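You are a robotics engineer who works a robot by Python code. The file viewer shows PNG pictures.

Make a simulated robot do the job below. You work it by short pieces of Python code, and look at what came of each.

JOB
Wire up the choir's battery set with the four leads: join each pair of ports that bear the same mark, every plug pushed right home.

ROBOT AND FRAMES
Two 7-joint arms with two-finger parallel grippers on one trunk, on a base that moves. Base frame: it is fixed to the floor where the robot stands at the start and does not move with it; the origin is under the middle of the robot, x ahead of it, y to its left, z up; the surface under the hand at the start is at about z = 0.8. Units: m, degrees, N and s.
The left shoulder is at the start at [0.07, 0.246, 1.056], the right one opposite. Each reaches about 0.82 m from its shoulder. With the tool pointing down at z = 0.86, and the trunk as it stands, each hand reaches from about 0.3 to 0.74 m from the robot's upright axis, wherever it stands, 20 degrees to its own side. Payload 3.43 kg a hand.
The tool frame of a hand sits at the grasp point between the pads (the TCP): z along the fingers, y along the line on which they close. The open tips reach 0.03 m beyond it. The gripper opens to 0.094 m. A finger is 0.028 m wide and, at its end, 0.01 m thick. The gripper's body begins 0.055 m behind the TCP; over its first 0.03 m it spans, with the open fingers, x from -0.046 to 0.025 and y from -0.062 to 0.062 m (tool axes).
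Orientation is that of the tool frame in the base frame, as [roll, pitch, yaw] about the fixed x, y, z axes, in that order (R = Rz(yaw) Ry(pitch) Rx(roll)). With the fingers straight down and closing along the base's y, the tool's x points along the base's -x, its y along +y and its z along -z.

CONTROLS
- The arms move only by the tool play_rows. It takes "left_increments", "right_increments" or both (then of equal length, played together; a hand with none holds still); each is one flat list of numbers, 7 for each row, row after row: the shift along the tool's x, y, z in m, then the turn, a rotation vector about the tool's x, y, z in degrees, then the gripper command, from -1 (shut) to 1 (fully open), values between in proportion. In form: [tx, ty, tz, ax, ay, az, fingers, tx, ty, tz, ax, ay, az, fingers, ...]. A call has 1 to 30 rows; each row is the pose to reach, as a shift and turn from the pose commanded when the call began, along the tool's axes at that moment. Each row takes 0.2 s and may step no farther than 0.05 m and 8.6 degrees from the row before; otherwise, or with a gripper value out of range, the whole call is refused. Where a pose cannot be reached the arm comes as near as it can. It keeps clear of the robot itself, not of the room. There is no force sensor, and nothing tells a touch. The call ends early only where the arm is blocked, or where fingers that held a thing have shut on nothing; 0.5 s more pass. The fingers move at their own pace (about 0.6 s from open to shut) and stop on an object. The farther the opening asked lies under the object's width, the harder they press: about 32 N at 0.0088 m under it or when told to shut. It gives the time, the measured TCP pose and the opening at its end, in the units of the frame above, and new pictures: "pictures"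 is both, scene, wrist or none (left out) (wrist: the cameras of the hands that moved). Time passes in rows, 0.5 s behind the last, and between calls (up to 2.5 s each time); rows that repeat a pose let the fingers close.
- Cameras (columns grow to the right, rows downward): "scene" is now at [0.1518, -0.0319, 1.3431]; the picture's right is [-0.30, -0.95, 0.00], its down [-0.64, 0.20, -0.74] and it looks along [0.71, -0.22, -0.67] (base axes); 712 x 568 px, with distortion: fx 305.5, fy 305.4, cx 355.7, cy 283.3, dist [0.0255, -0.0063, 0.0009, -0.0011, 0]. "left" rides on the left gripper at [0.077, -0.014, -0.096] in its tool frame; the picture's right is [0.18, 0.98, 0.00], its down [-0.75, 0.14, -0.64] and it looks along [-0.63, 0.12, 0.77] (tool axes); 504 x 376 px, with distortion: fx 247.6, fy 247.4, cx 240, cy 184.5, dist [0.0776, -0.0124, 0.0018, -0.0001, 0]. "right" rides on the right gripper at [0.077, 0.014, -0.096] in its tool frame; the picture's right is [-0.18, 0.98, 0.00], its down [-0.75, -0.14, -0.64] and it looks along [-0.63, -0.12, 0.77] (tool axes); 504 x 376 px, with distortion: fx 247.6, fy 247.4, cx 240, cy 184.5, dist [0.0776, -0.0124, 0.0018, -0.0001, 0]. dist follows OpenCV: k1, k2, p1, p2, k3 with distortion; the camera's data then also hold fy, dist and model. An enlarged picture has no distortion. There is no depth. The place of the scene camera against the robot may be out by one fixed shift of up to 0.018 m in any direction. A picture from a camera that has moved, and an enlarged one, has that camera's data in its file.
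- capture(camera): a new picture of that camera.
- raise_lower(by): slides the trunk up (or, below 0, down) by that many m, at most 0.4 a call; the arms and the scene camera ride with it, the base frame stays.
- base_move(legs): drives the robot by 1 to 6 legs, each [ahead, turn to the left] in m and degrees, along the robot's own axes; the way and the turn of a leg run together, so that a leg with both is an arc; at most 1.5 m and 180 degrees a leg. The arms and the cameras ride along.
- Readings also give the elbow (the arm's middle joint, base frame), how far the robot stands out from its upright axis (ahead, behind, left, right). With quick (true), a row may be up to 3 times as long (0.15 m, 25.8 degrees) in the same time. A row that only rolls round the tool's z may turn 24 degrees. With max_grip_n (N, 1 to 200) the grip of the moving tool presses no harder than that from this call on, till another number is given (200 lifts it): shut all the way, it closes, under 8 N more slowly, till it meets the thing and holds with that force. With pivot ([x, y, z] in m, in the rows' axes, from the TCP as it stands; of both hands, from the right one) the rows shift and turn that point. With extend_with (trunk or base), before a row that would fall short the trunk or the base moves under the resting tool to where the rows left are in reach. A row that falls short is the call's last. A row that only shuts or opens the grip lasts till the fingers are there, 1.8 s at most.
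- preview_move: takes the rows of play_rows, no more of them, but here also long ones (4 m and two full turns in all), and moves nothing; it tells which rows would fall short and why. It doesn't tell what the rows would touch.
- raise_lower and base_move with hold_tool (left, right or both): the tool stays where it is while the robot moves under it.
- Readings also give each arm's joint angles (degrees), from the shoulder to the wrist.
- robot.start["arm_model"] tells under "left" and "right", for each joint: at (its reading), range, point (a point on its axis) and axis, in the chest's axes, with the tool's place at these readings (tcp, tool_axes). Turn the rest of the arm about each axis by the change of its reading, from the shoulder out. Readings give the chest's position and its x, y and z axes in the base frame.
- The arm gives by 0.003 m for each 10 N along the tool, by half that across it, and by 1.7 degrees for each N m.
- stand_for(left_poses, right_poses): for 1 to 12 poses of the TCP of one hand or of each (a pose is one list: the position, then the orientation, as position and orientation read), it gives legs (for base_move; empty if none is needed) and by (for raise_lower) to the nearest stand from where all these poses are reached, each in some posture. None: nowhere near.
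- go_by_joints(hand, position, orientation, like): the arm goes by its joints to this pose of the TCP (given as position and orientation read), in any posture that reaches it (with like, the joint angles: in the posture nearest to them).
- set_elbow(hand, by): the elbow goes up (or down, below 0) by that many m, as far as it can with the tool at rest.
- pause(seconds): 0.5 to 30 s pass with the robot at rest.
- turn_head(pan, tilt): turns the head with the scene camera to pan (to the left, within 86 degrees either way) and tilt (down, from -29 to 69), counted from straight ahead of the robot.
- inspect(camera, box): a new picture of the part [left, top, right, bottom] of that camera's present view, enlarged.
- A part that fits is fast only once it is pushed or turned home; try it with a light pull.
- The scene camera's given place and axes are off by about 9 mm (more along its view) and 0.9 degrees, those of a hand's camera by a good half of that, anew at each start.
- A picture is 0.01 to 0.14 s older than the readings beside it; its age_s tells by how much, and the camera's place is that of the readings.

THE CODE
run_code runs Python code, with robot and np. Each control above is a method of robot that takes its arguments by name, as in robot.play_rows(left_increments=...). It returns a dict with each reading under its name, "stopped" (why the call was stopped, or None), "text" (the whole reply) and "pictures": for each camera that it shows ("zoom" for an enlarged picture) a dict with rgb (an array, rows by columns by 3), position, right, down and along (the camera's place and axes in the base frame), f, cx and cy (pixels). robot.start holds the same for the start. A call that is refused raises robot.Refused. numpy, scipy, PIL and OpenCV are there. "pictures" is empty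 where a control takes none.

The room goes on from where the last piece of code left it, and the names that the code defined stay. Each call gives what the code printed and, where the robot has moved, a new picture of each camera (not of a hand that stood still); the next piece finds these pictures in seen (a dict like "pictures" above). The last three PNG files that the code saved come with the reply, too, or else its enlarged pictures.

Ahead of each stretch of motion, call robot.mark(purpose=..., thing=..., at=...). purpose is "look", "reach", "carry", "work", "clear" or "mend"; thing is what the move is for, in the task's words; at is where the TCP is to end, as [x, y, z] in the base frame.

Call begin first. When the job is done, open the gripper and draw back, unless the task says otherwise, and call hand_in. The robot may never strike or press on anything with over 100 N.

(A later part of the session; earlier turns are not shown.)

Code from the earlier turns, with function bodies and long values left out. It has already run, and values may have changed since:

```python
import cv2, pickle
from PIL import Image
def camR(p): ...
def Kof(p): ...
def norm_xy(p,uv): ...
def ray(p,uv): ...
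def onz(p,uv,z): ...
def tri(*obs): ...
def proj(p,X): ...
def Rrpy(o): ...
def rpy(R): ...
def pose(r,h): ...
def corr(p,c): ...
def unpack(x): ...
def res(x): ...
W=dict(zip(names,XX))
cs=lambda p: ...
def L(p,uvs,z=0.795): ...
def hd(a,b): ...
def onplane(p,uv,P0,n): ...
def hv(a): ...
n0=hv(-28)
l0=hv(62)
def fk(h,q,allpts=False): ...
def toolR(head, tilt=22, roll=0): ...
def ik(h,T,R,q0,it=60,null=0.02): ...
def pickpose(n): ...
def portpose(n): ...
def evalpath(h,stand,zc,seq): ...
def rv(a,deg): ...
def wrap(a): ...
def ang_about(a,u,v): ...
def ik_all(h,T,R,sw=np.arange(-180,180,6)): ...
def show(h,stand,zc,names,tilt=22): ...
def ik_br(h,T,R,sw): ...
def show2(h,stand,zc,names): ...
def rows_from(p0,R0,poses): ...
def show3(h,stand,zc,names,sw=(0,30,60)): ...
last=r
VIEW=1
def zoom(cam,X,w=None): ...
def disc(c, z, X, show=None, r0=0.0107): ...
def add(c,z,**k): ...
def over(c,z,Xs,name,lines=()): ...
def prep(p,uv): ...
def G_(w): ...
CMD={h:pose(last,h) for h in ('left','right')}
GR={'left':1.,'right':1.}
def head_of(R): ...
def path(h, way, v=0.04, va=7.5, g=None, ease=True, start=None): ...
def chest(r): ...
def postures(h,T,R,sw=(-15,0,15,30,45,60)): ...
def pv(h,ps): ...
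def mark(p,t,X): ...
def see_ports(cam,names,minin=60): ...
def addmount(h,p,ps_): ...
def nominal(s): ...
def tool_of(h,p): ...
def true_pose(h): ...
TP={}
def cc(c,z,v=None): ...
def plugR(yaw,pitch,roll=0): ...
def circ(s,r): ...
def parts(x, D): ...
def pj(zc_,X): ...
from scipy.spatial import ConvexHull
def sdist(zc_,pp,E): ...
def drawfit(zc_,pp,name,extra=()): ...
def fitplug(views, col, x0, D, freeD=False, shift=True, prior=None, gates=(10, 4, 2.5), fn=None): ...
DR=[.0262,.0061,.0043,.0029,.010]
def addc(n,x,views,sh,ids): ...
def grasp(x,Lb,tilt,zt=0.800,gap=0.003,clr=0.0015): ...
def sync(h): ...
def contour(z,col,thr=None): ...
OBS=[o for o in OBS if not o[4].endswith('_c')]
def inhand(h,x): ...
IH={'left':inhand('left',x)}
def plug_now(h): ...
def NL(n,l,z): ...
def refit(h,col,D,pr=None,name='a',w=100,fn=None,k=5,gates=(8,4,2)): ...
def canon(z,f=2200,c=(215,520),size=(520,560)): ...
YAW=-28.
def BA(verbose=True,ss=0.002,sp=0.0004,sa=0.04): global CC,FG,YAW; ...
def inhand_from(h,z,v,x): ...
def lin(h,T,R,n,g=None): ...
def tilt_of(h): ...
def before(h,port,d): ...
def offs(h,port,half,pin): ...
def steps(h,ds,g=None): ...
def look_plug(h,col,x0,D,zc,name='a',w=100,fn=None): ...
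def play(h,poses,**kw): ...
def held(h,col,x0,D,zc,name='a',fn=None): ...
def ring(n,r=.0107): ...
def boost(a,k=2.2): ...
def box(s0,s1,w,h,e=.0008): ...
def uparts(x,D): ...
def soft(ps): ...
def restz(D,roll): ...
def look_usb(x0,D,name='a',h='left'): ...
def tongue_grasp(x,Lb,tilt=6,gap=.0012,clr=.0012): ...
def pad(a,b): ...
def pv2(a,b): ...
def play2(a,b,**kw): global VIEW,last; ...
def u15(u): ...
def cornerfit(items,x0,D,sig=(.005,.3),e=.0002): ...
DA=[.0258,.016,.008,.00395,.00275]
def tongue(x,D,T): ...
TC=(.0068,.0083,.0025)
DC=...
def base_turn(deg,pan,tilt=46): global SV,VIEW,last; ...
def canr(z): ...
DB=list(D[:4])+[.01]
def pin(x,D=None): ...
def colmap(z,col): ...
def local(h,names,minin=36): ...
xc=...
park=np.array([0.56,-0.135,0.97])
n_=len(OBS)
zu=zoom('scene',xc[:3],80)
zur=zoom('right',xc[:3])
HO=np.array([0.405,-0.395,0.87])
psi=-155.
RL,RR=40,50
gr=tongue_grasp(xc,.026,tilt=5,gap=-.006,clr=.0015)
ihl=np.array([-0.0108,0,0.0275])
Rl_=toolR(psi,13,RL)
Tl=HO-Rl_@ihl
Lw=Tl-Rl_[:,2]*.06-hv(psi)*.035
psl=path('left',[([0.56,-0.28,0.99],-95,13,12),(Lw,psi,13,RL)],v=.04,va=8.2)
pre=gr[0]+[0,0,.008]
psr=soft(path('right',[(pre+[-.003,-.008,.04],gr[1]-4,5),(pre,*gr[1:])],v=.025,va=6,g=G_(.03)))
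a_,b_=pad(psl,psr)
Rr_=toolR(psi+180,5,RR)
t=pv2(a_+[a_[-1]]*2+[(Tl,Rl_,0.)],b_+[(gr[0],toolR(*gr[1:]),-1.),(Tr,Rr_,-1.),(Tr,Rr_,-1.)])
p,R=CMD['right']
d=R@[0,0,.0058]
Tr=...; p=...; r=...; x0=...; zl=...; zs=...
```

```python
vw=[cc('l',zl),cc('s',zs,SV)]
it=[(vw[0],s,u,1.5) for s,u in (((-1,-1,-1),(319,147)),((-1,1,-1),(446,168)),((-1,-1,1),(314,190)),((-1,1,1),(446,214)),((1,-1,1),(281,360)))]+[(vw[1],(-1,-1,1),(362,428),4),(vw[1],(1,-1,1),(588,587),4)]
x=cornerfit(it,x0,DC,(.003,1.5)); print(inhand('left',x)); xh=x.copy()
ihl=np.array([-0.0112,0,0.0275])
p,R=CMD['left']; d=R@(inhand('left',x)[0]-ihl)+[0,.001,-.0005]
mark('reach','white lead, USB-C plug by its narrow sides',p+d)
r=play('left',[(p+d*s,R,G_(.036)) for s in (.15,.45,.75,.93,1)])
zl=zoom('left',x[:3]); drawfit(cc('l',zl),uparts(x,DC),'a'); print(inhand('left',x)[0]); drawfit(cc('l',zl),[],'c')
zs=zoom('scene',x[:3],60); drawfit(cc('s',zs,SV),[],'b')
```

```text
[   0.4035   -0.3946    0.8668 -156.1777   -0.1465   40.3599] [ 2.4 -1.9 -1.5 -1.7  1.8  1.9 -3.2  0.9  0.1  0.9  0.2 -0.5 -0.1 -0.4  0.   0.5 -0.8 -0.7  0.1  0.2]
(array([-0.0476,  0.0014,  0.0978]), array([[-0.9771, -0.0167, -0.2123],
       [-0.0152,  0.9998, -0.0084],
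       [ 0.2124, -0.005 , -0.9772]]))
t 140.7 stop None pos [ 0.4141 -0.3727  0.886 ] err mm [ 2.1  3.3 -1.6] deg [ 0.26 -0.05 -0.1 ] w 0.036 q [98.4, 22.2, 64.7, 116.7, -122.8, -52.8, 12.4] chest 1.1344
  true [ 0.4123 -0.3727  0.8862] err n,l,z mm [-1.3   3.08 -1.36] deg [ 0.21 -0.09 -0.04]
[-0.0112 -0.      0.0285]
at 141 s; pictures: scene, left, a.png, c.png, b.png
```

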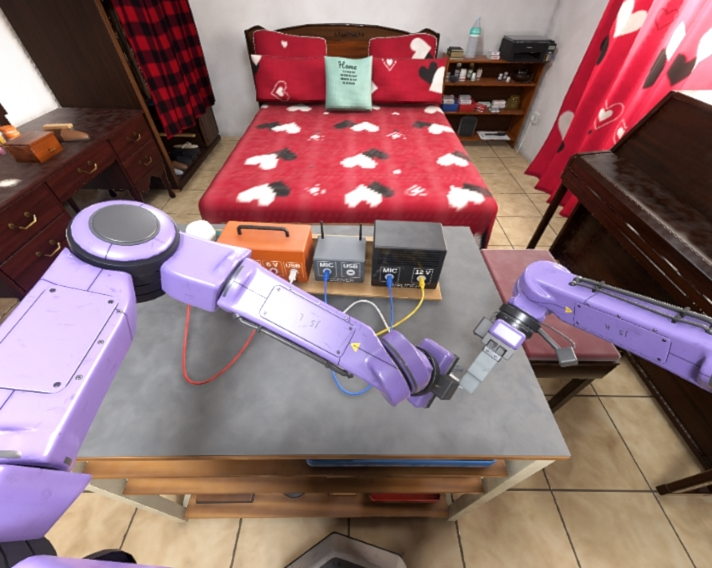

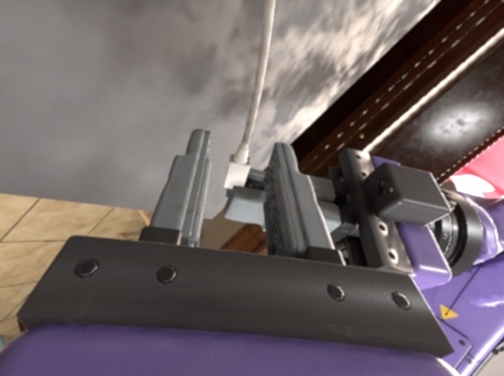

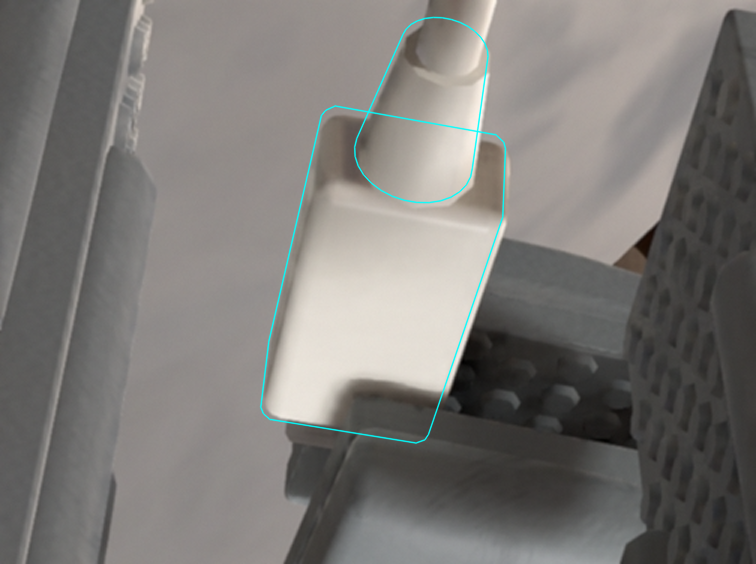

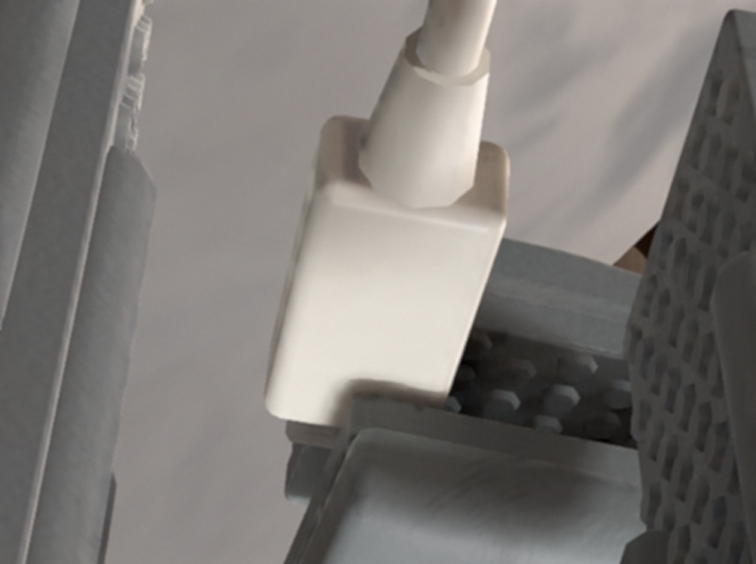

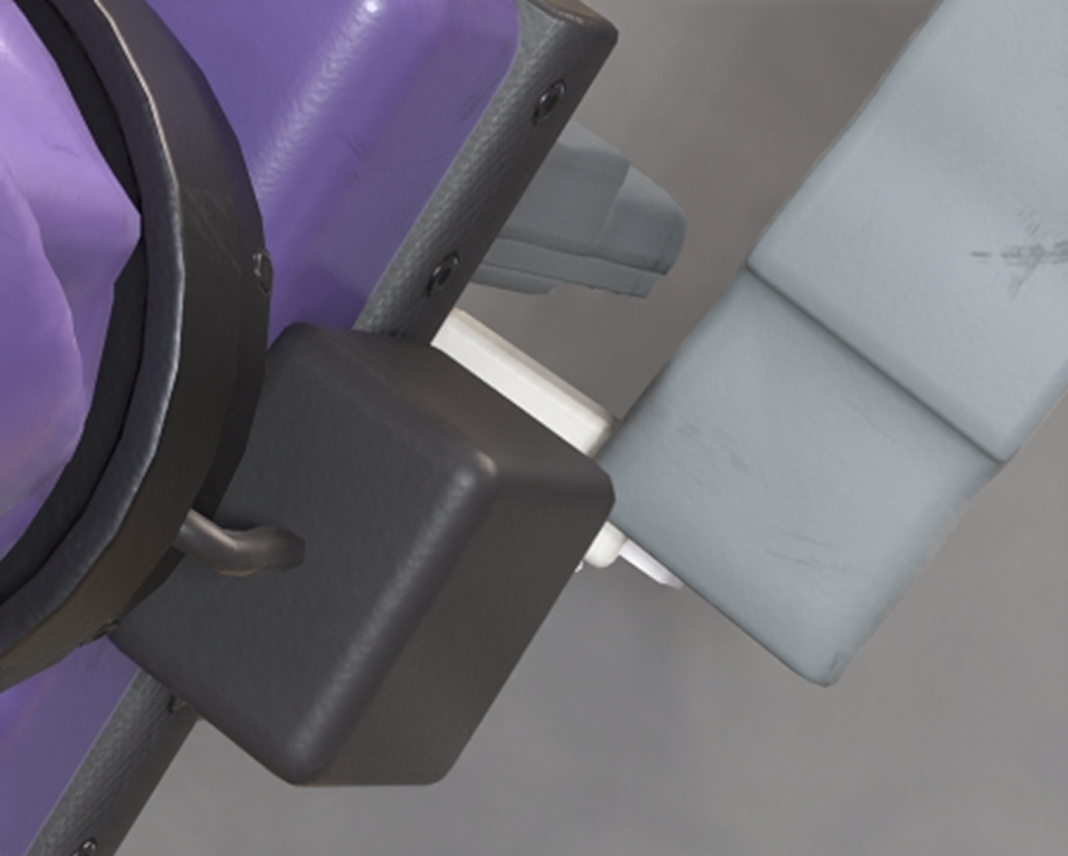

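```python
DC=[.0258,.0125,.0072,.00395,.00275]
zc_=cc('l',zl); x0=xh.copy(); x0[3:]=[-155.2,-.2,40.1]
x=cornerfit([(zc_,s,u,1.5) for s,u in (((-1,-1,1),(314,187)),((-1,1,1),(508,222)),((1,-1,1),(262,415)),((-1,-1,-1),(324,113)),((-1,1,-1),(509,145)))],x0,DC,(.001,1))
print(inhand('left',x)); IH['left']=inhand('left',x); IH['left'][0][1]=0
r=play2([(*CMD['left'],-1.)]*2,[(*CMD['right'],-1.),(*CMD['right'],G_(.045))])
x=plug_now('left')
zl=zoom('left',x[:3]); drawfit(cc('l',zl),uparts(x,DC)+[tongue(x,DC,TC)],'a'); zkC=zl
zr=zoom('right',x[:3]); drawfit(cc('r',zr),uparts(x,DC)+[tongue(x,DC,TC)],'b',[TP['left'][0]+TP['left'][1]@[sx*.014,sy*(r['left_width']/2+.0007),.03] for sx in(1,-1) for sy in(1,-1)]); drawfit(cc('r',zr),[],'c')
```

```text
[   0.4041   -0.3934    0.8677 -155.3654   -1.1142   40.4941] [ 1.9  0.7 -2.4 -0.3  0.4  0.4  1.3 -0.5 -1.2 -0.3  0.7  1.2  1.  -0.2 -0.9  0.4]
(array([-0.0103, -0.    ,  0.0271]), array([[-0.9722, -0.0171, -0.2336],
       [-0.0149,  0.9998, -0.0113],
       [ 0.2337, -0.0075, -0.9723]]))
2 every row is in reach
left t 141.8 None [ 0.4131 -0.3729  0.8859] err mm [ 1.1  3.1 -1.7] deg [ 0.21 -0.08 -0.05] w 0.0118 q [98.3, 22.2, 64.7, 116.7, -122.9, -52.8, 12.4]
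right t 141.8 None [ 0.3907 -0.4245  0.8858] err mm [-1.7 -0.9 -1.5] deg [-0.04 -0.32 -0.05] w 0.0449 q [91.1, 32.5, 66.8, 74.6, -1.3, -107.3, 2.6]
at 142 s; pictures: scene, right, left, a.png, b.png, c.png
```

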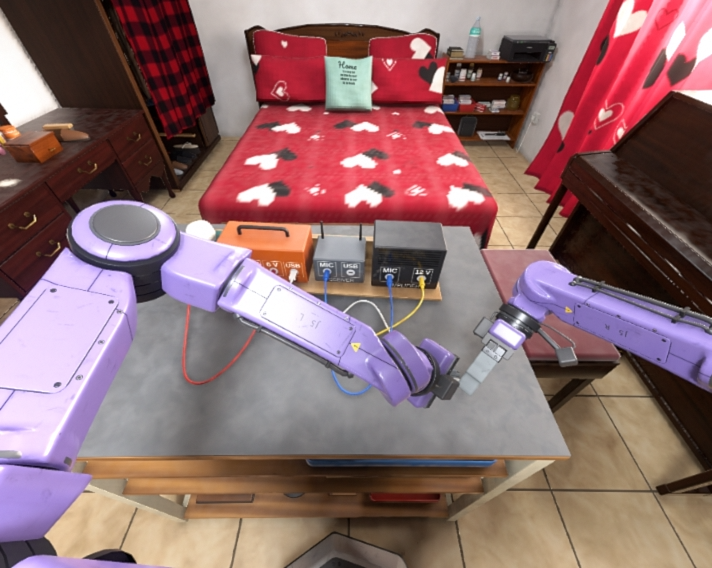

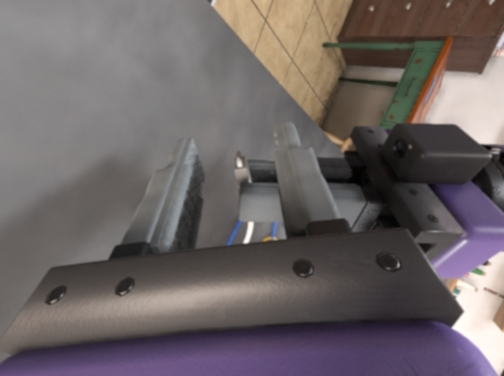

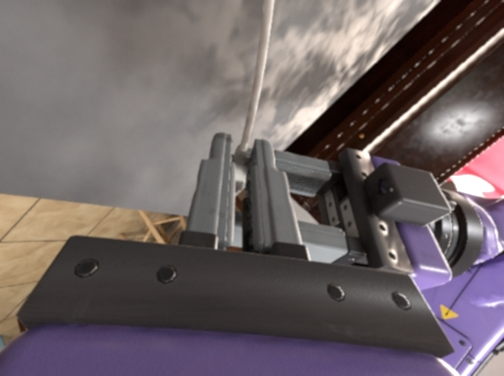

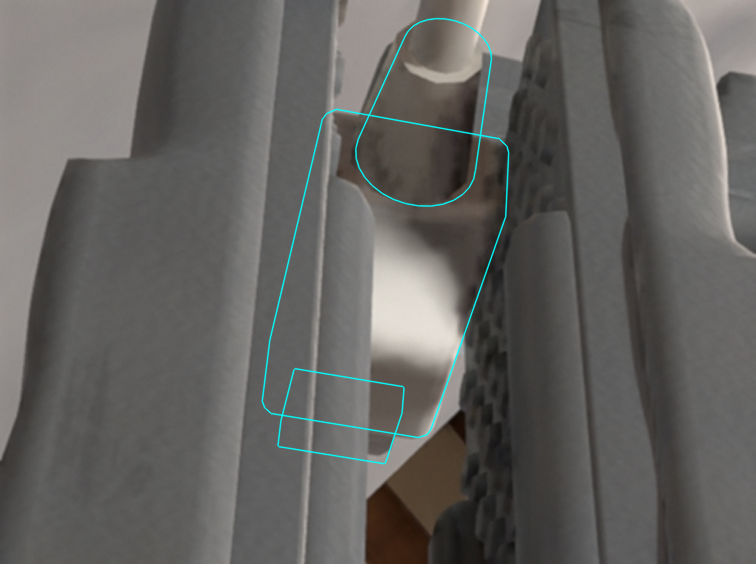

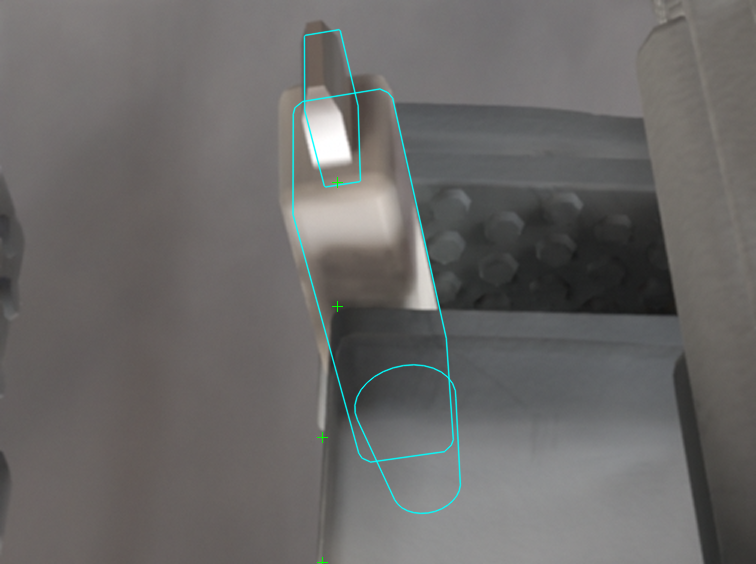

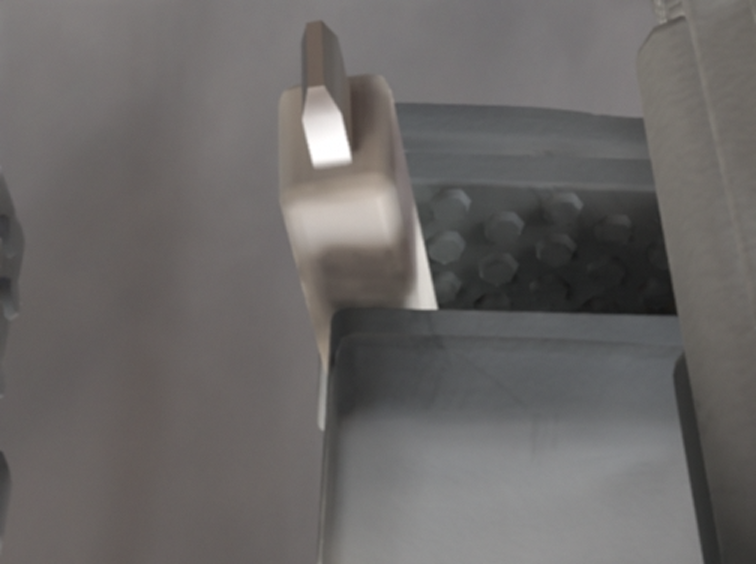

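```python
IH['left']=(np.array([-.0110,0,.0277]),toolR(0,13.2).T)
CMD['left']=(CMD['left'][0]+np.array([.0006,.0022,-.001]),CMD['left'][1])
g=before('left','rUSB',.013+.0068+.007); p=CMD['left'][0]; q=CMD['right'][0]
psr=path('right',[(q+hv(psi)*.026+[0,0,.004],psi+180,5,49),([0.30,-0.49,1.0],20,8,5)],v=.035,va=7,start=(psi+180,5,RR),g=G_(.045))
psl=[(*CMD['left'],-1.)]*2+soft(path('left',[(p-hv(psi)*.018+[0,0,.015],psi+3,13,37),(NL(.61,-.06,.935),-100,13,16),(NL(.70,.035,.915),-45,13,2),(g[0]-n0*.02-l0*.002,-29,g[2],0),g],v=.03,va=7.5,start=(psi,13,RL)))
mark('carry','white lead to receiver USB port',g[0])
r=play2(psl,psr)
local('left',['rMIC','bUSB']); o=offs('left','rUSB',.013,.0068)
zm2=zoom('left',plug_now('left')[:3],110); Image.fromarray(np.hstack([canon(zkC,c=(215,400)),canon(zm2,c=(215,400))])).save('a.png')
def slot(n,w,h): return W[n]+np.array([l0*a*w/2+np.array([0,0,b*h/2]) for a,b in((1,1),(1,-1),(-1,-1),(-1,1),(1,1))])
zz_=zoom('left',W['rUSB']); zb2=dict(zz_); zb2['rgb']=boost(zz_['rgb'],1.3); drawfit(cc('l',zb2,VIEW),[ring('rUSB',.0106),slot('rUSB',.0099,.0038)],'c')
```

```text
24 every row is in reach
left t 147.2 None [ 0.7194 -0.325   0.873 ] err mm [ 0.9 -1.  -0. ] deg [ 0.12 -0.17  0.07] w 0.0118 q [101.6, 21.1, 55.7, 67.1, -59.4, -70.0, 73.9]
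right t 147.2 None [ 0.2998 -0.4897  0.9993] err mm [-0.2  0.3 -0.7] deg [ 0.1  -0.04 -0.08] w 0.0449 q [119.1, 66.1, 67.1, 119.4, -42.6, -96.8, 20.7]
rMIC (np.float64(10.68), 59, np.float64(-0.1), np.float64(-0.3)) True
bUSB (np.float64(10.56), 66, np.float64(-1.8), np.float64(0.8)) True
local [ 0.22 -0.14 -0.62] [-0.01  0.05 -0.05] [-2.4  1.7  2.3 -1.6]
tip-port n,l,z mm [-6.64 -0.52  0.9 ] shoulder [-13.44  -0.53   0.89] ypr [0.07 0.09 0.18]
at 147 s; pictures: scene, right, left, a.png, c.png
```

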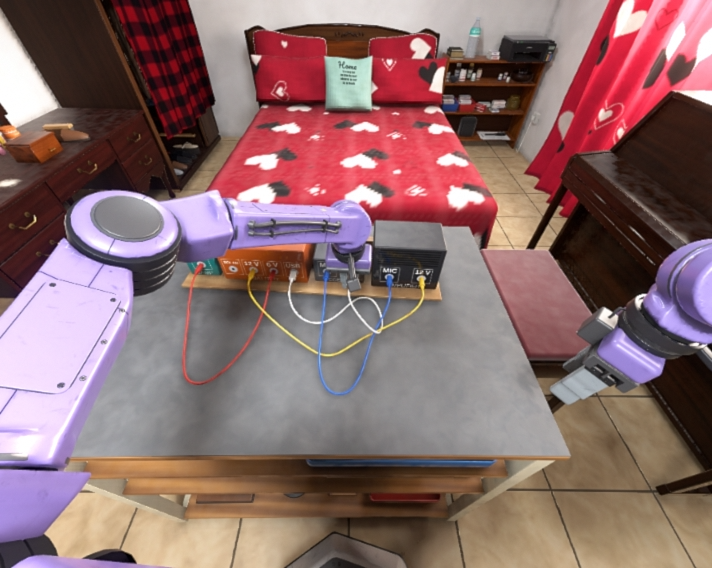

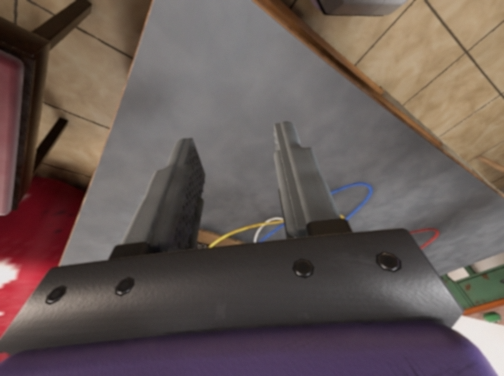

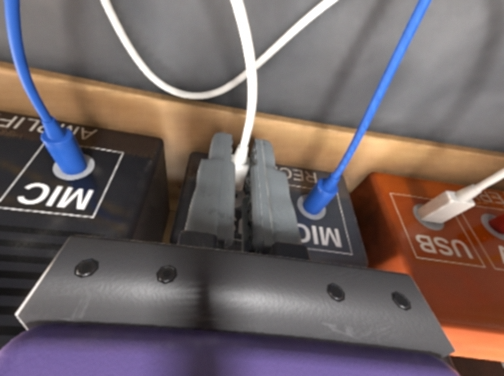

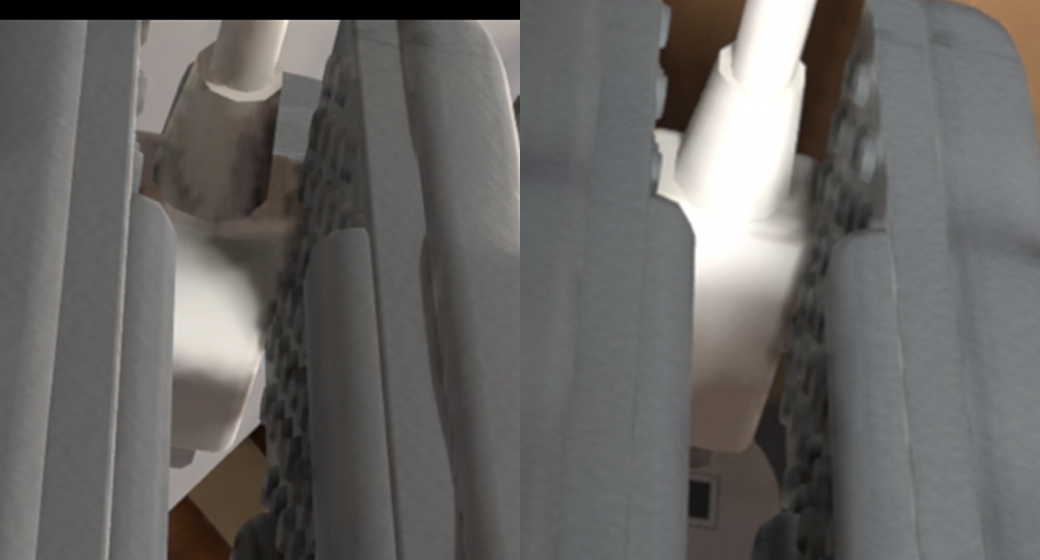

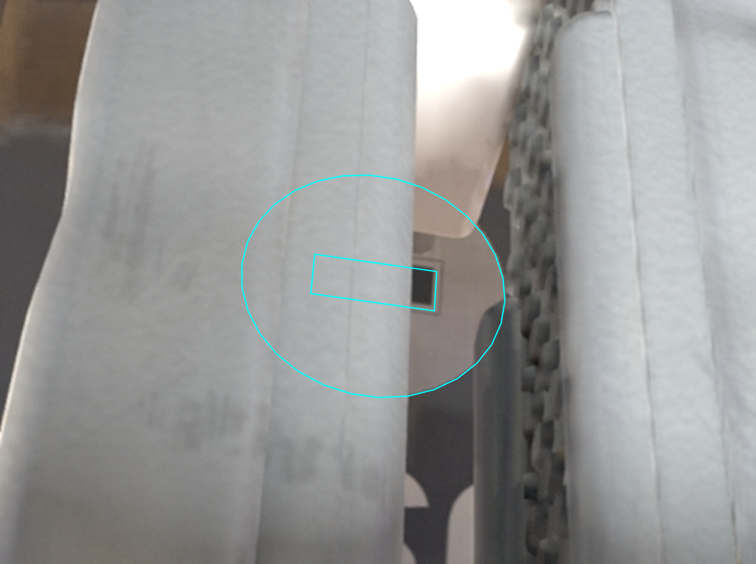

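```python
mark('work','push USB-C plug home in receiver USB port',CMD['left'][0]+n0*.014)
r=play('left',steps('left',[(d,.5,-.7) for d in (2,4.5,7,9.5,11.5)]))
local('left',['rMIC']); o=offs('left','rUSB',.013,.0068)
zm3=zoom('left',plug_now('left')[:3]+n0*.005,110); Image.fromarray(np.hstack([canon(zm2,c=(215,400)),boost(canon(zm3,c=(215,400)),1.3)])).save('a.png')
```

```text
t 148.6 stop None pos [ 0.7256 -0.3266  0.8737] err mm [-3.3  2.3  1.4] deg [ 0.22 -0.   -0.06] w 0.0118 q [100.4, 19.8, 56.2, 63.3, -57.8, -70.8, 71.5] chest 1.1342
  true [ 0.7266 -0.3268  0.8732] err n,l,z mm [-3.01  0.85  0.95] deg [ 0.25  0.05 -0.08]
rMIC (np.float64(10.65), 60, np.float64(1.0), np.float64(0.2)) True
local [-0.84 -0.26 -0.31] [ 0.01 -0.03  0.  ] [-0.5 -0.1]
tip-port n,l,z mm [1.17 0.38 0.16] shoulder [-5.63  0.39  0.18] ypr [-0.08 -0.16  0.2 ]
at 149 s; pictures: scene, left, a.png
```

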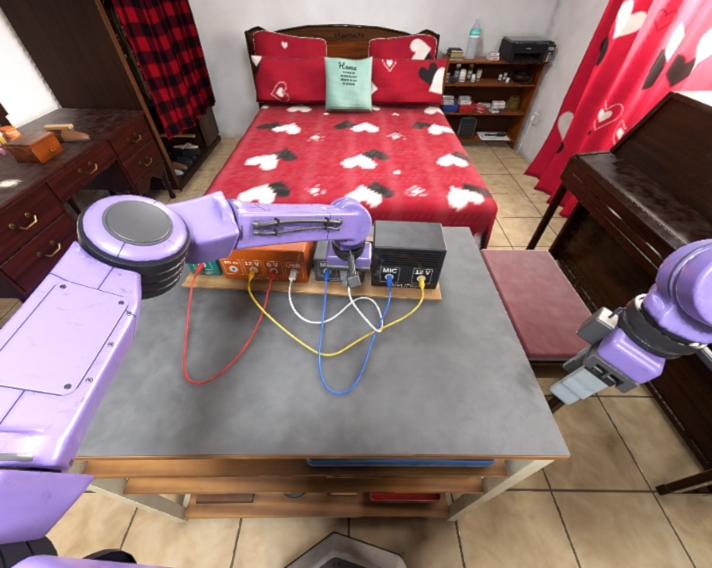

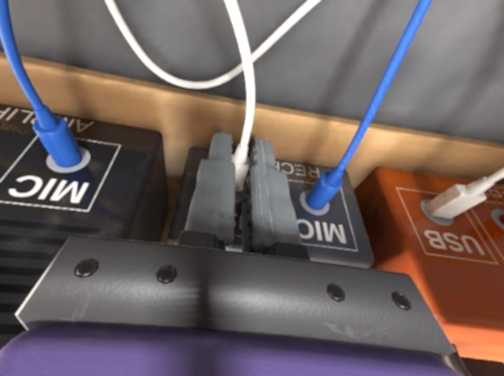

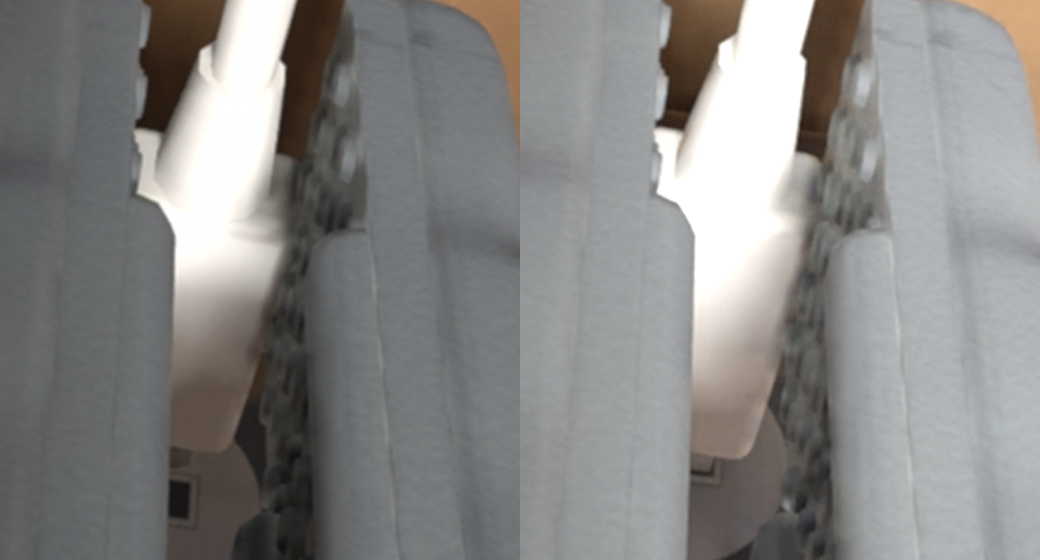

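```python
z5_=zoom('left',W['rUSB'])
def big(z,k): return boost(canon(z,f=8800,c=(420,10),size=(520,620)),k)
Image.fromarray(np.hstack([big(zz_,1.6),big(z5_,2.0)])).save('a.png')
zs=zoom('scene',W['rUSB']); drawfit(cc('s',zs,SV),[ring('rMIC')],'b')
print(last['left_joint angles'],last['chest position'])
```

```text
[100.4, 19.8, 56.2, 63.3, -57.8, -70.8, 71.5] [0.1078, -0.0374, 1.1342]
at 149 s; pictures: a.png, b.png
```

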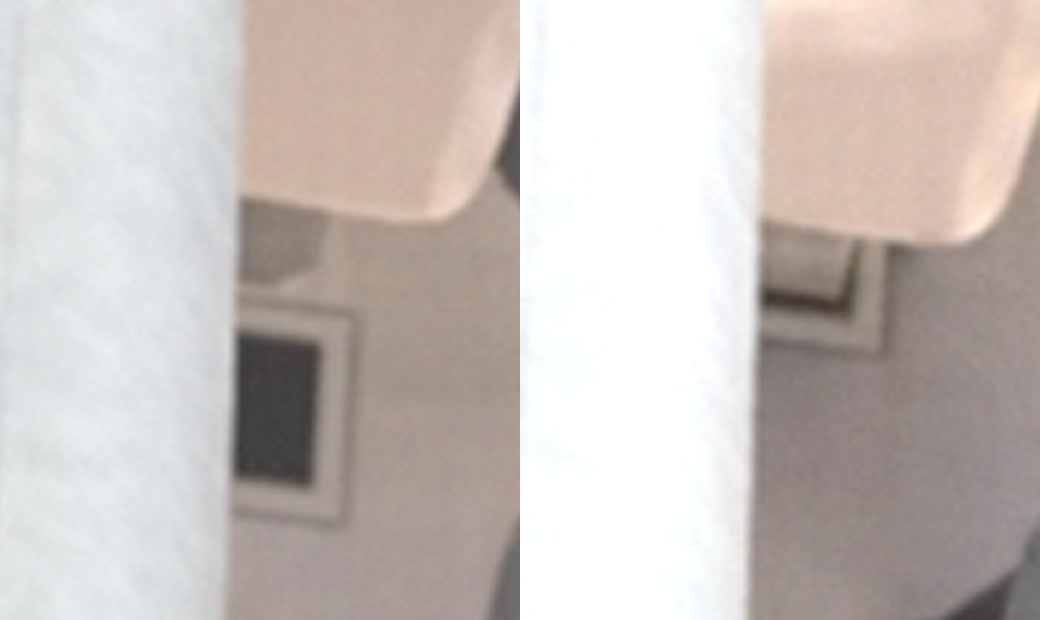

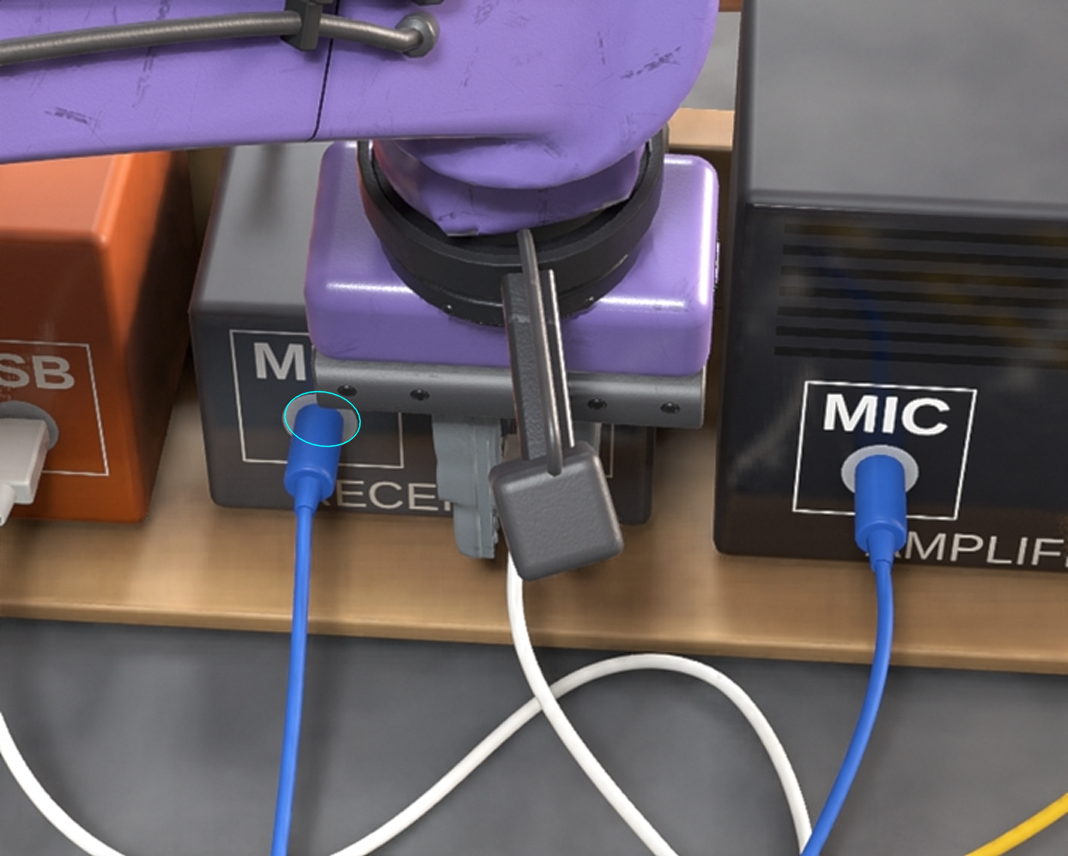

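```python
r=play('left',steps('left',[(d,-.1,.3) for d in (1.7,3.5,5.2,6.8,7.8)]))
local('left',['rMIC']); o=offs('left','rUSB',.013,.0068)
zm4=zoom('left',plug_now('left')[:3]+n0*.005,110); Image.fromarray(np.hstack([boost(canon(zm3,c=(215,380)),1.5),boost(canon(zm4,c=(215,380)),1.5)])).save('a.png')
```

```text
t 150.0 stop None pos [ 0.7321 -0.33    0.8732] err mm [-3.6  2.7  0.6] deg [0.54 0.39 0.06] w 0.0118 q [99.5, 18.6, 56.6, 60.2, -56.4, -71.8, 70.0] chest 1.1356
  true [ 0.7319 -0.33    0.8727] err n,l,z mm [-4.66  0.55  0.16] deg [0.58 0.37 0.05]
rMIC (np.float64(10.5), 59, np.float64(0.4), np.float64(0.5)) True
local [-0.34 -0.31  0.09] [ 0.02 -0.02 -0.01] [-0.3 -0.4]
tip-port n,l,z mm [ 7.29  0.71 -0.96] shoulder [ 0.49  0.71 -0.89] ypr [ 0.06 -0.6   0.33]
at 150 s; pictures: scene, left, a.png
```

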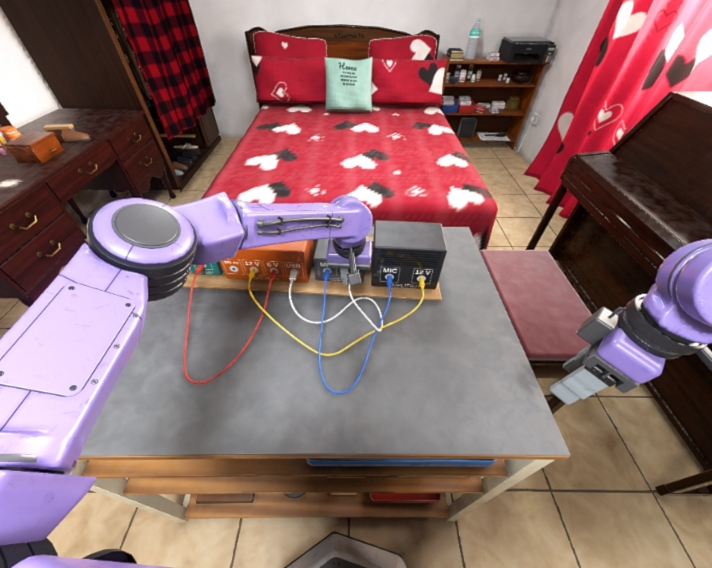

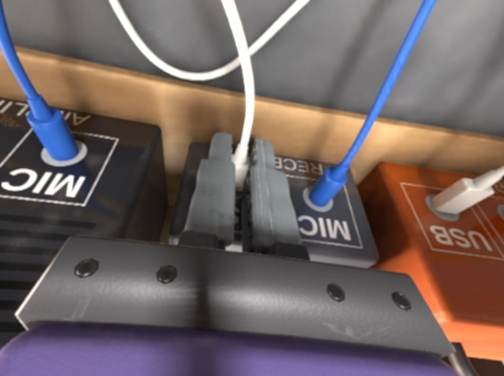

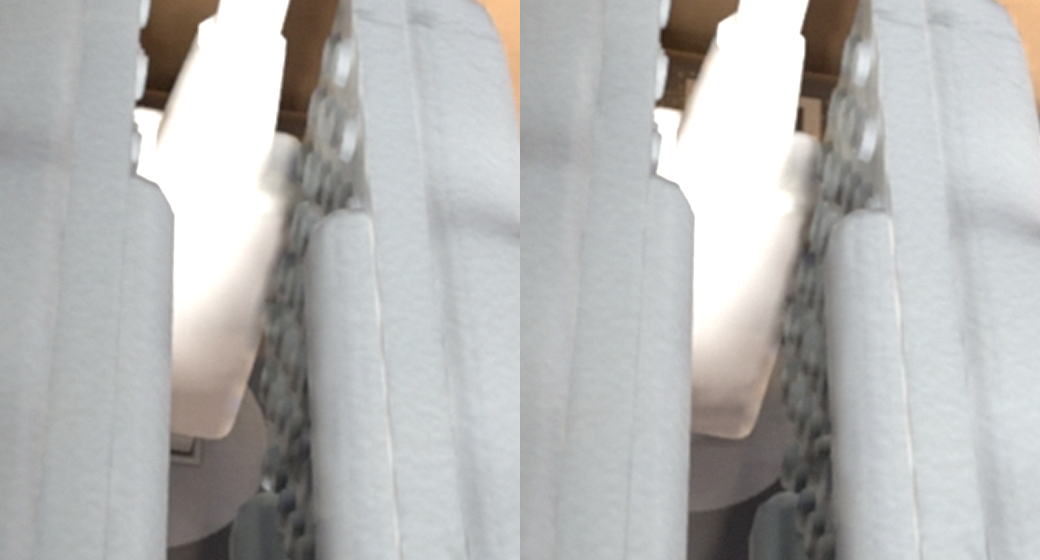

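```python
mark('work','last press and light pull on the USB-C plug',CMD['left'][0]-n0*.005)
r=play('left',steps('left',[(1.3,0,0),(1.4,0,0),(-2.4,0,0),(-5.4,0,0)]))
local('left',['rMIC']); o=offs('left','rUSB',.013,.0068)
zm5=zoom('left',plug_now('left')[:3]+n0*.005,110); Image.fromarray(np.hstack([boost(canon(zm4,c=(215,380)),1.5),boost(canon(zm5,c=(215,380)),1.5)])).save('a.png')
```

```text
t 151.2 stop None pos [ 0.7319 -0.3299  0.8728] err mm [0.9 0.2 0.2] deg [ 0.3  -0.27  0.09] w 0.0118 q [100.3, 19.3, 55.9, 62.2, -57.5, -70.6, 71.0] chest 1.1342
  true [ 0.7317 -0.3302  0.8726] err n,l,z mm [0.71 0.28 0.01] deg [ 0.28 -0.12  0.04]
rMIC (np.float64(10.48), 59, np.float64(0.0), np.float64(0.9)) True
local [-0.07 -0.56  0.07] [ 0.03 -0.01 -0.01] [-0.2 -0.5]
tip-port n,l,z mm [ 7.3   0.66 -0.95] shoulder [ 0.5   0.66 -0.94] ypr [ 0.04 -0.03  0.3 ]
at 151 s; pictures: scene, a.png
```

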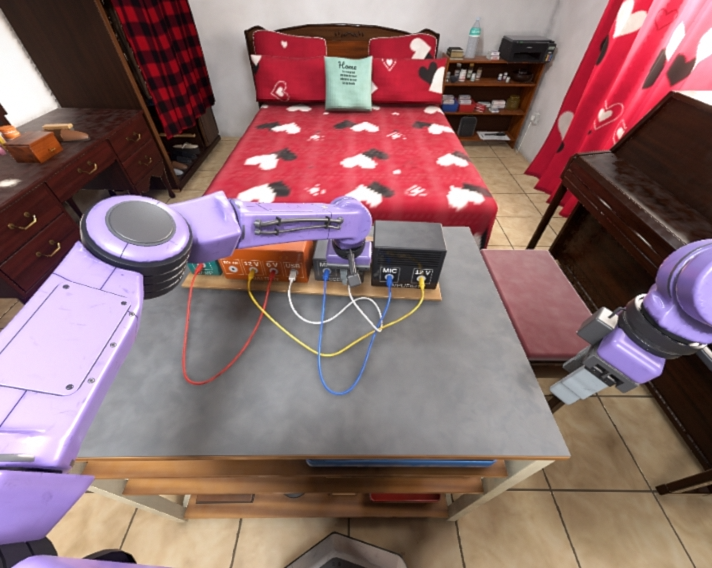

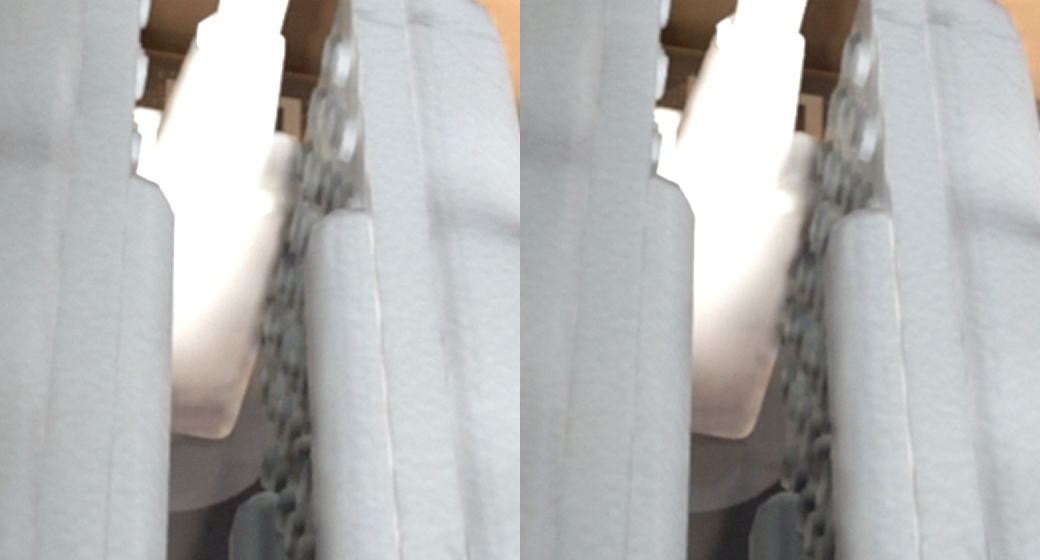

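```python
p=CMD['left'][0]; park=NL(.66,.15,1.14)
mark('clear','USB-C plug in receiver USB port',park)
ps=path('left',[(p+NL(-.006,0,.045),-28,13),(park,-30,3)],v=.045,g=G_(.04))
ps=[(a_,b_,g_ if i<3 else 1.) for i,(a_,b_,g_) in enumerate(ps)]
r=play('left',steps('left',[(.3,0,0)],g=G_(.04))+ps)
for nm,X in (('a',(W['lamp']+W['b6'])/2),('b',(W['bUSB']+W['rUSB'])/2),('c',(W['rUSB']+W['a12'])/2)):
    z_=zoom('scene',X-n0*.015); drawfit(cc('s',z_,SV),[],nm)
```

```text
t 154.0 stop None pos [ 0.6525 -0.1792  1.1395] err mm [-0.7 -1.8 -0.5] deg [-0.14 -0.04 -0.01] w 0.0937 q [138.9, 44.6, 57.9, 93.8, -23.1, -111.6, 86.1] chest 1.1347
  true [ 0.6521 -0.1772  1.1409] err n,l,z mm [-1.01 -0.26  0.94] deg [-0.01  0.   -0.1 ]
at 154 s; pictures: scene, left, a.png, b.png, c.png
```

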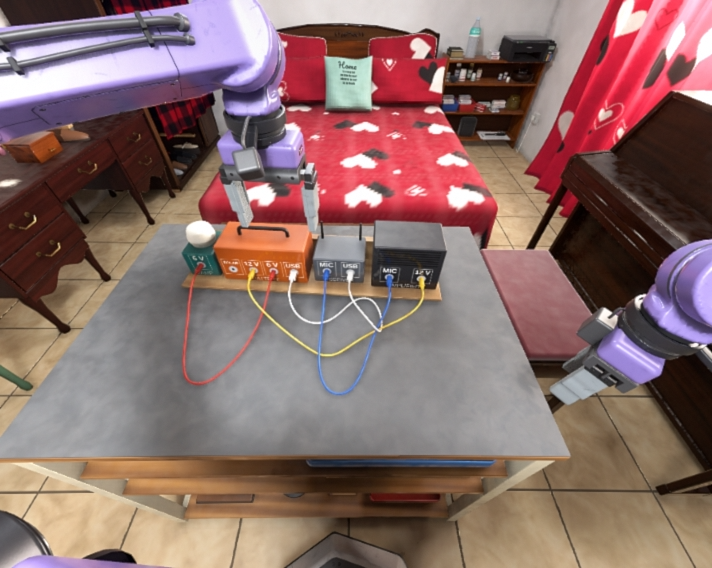

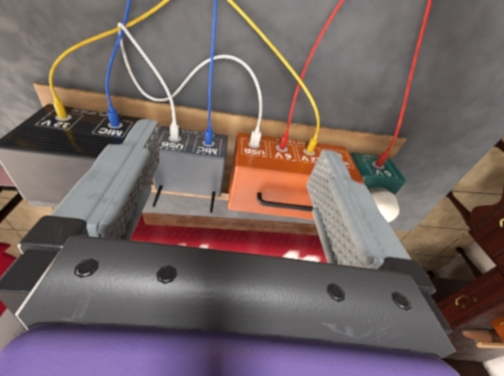

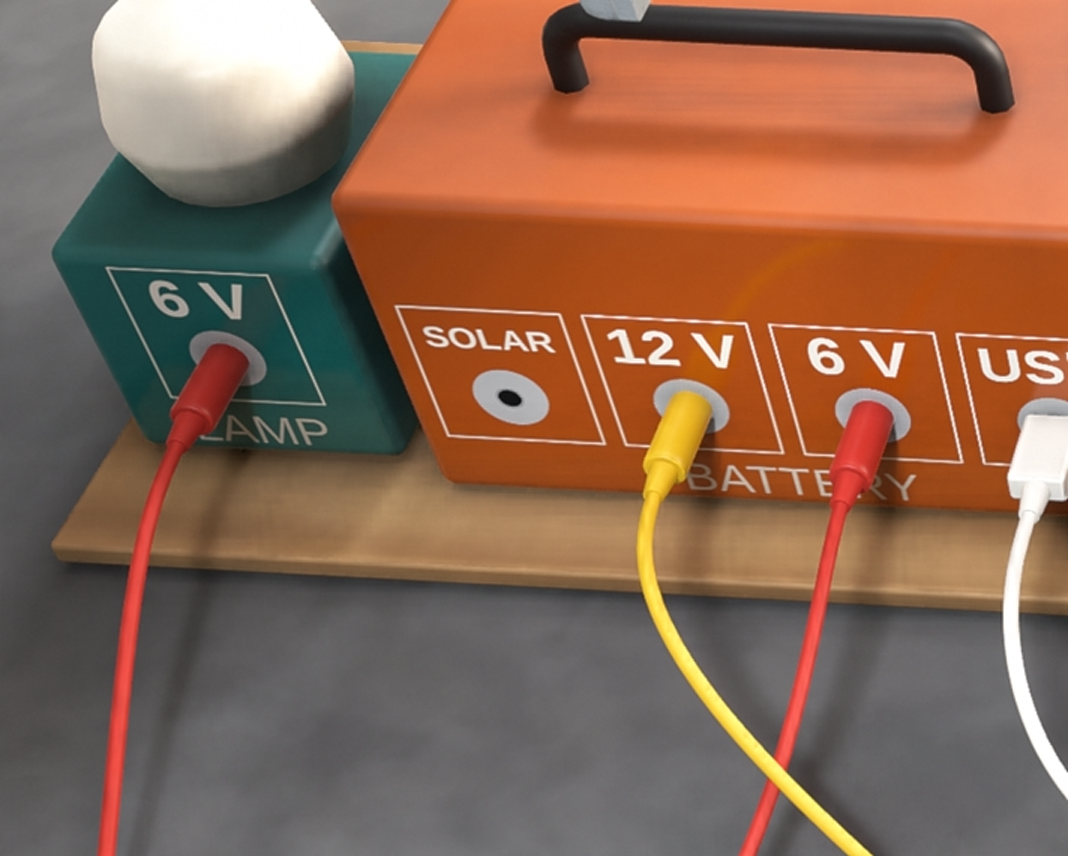

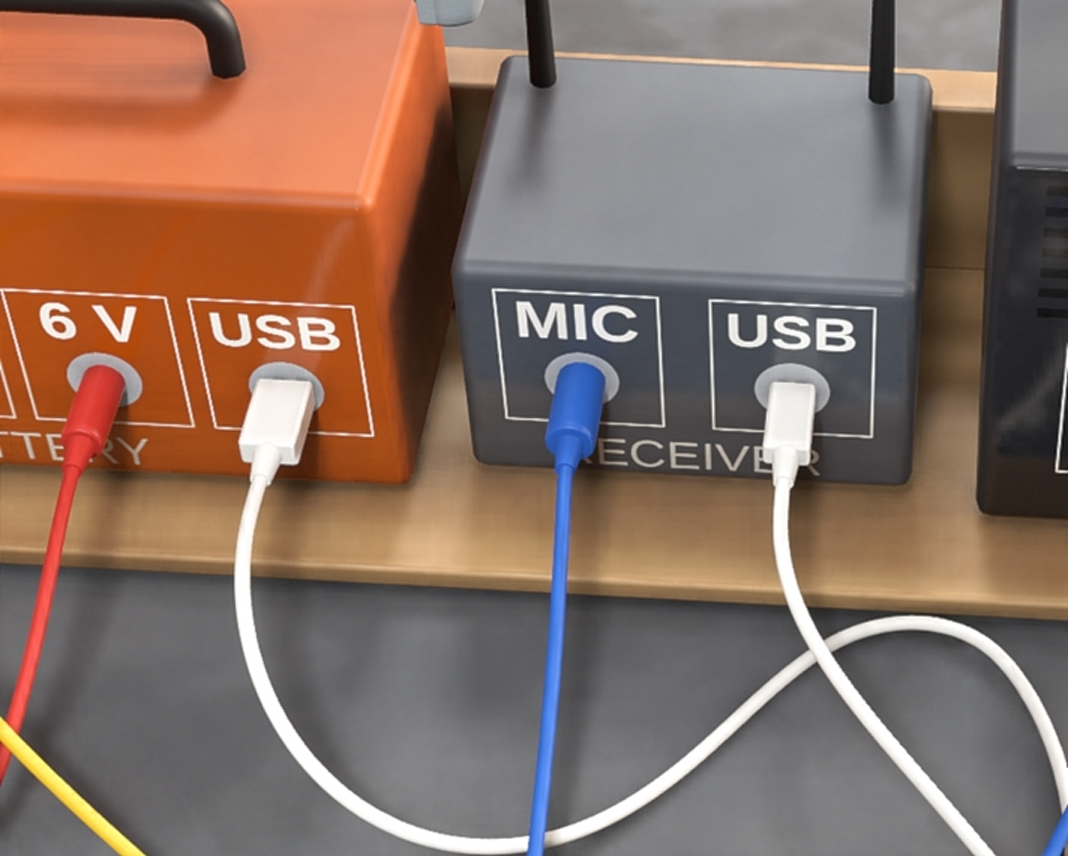

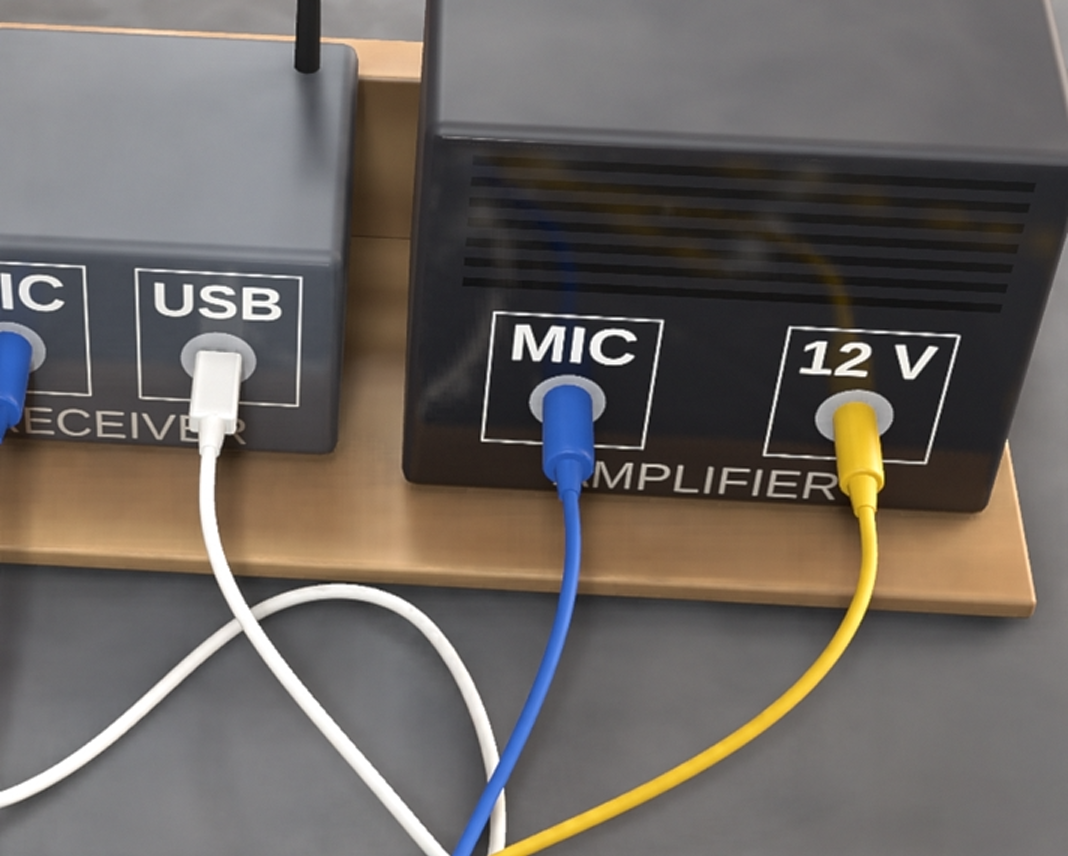

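```python
tiles=[]
for n,D in (('lamp',DR),('b12',DR),('b6',DR),('bUSB',DA),('rMIC',DB),('rUSB',DC),('aMIC',DB),('a12',DR)):
    z_=zoom('left',W[n]-n0*.012); zc_=cc('l',z_); d=disc('l',z_,W[n],r0=.0107); X=onz(zc_,d[0],W[n][2]); print(n,d[1:3],'box shift n mm',round((X-W[n])@n0*1000,1))
    x=np.r_[X-n0*.013,YAW,0,0]; pp=(uparts if 'USB' in n else parts)(x,D)+[ring(n,.0106)-W[n]+X]
    k=2.2; im=cv2.resize(z_['rgb'],None,fx=k,fy=k,interpolation=cv2.INTER_CUBIC)
    for q in (pp[0],pp[2]):
        u=pj(zc_,q); u=u[ConvexHull(u).vertices]; cv2.polylines(im,[(((u+.5)*k-.5)*16).round().astype(np.int32)],True,(0,255,255),1,cv2.LINE_AA,4)
    c=(pj(zc_,x[None,:3])[0]*k).astype(int); tiles.append(im[c[1]-170:c[1]+170,c[0]-150:c[0]+150])
Image.fromarray(np.vstack([np.hstack(tiles[:4]),np.hstack(tiles[4:])])).save('a.png')
```

```text
lamp (np.float64(10.69), 64) box shift n mm 2.7
b12 (np.float64(10.68), 67) box shift n mm 0.5
b6 (np.float64(10.71), 69) box shift n mm 0.4
bUSB (np.float64(10.7), 64) box shift n mm 0.3
rMIC (np.float64(10.66), 68) box shift n mm 0.3
rUSB (np.float64(10.71), 70) box shift n mm 0.2
aMIC (np.float64(10.66), 64) box shift n mm 1.2
a12 (np.float64(10.7), 66) box shift n mm 1.0
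at 154 s; pictures: a.png
```

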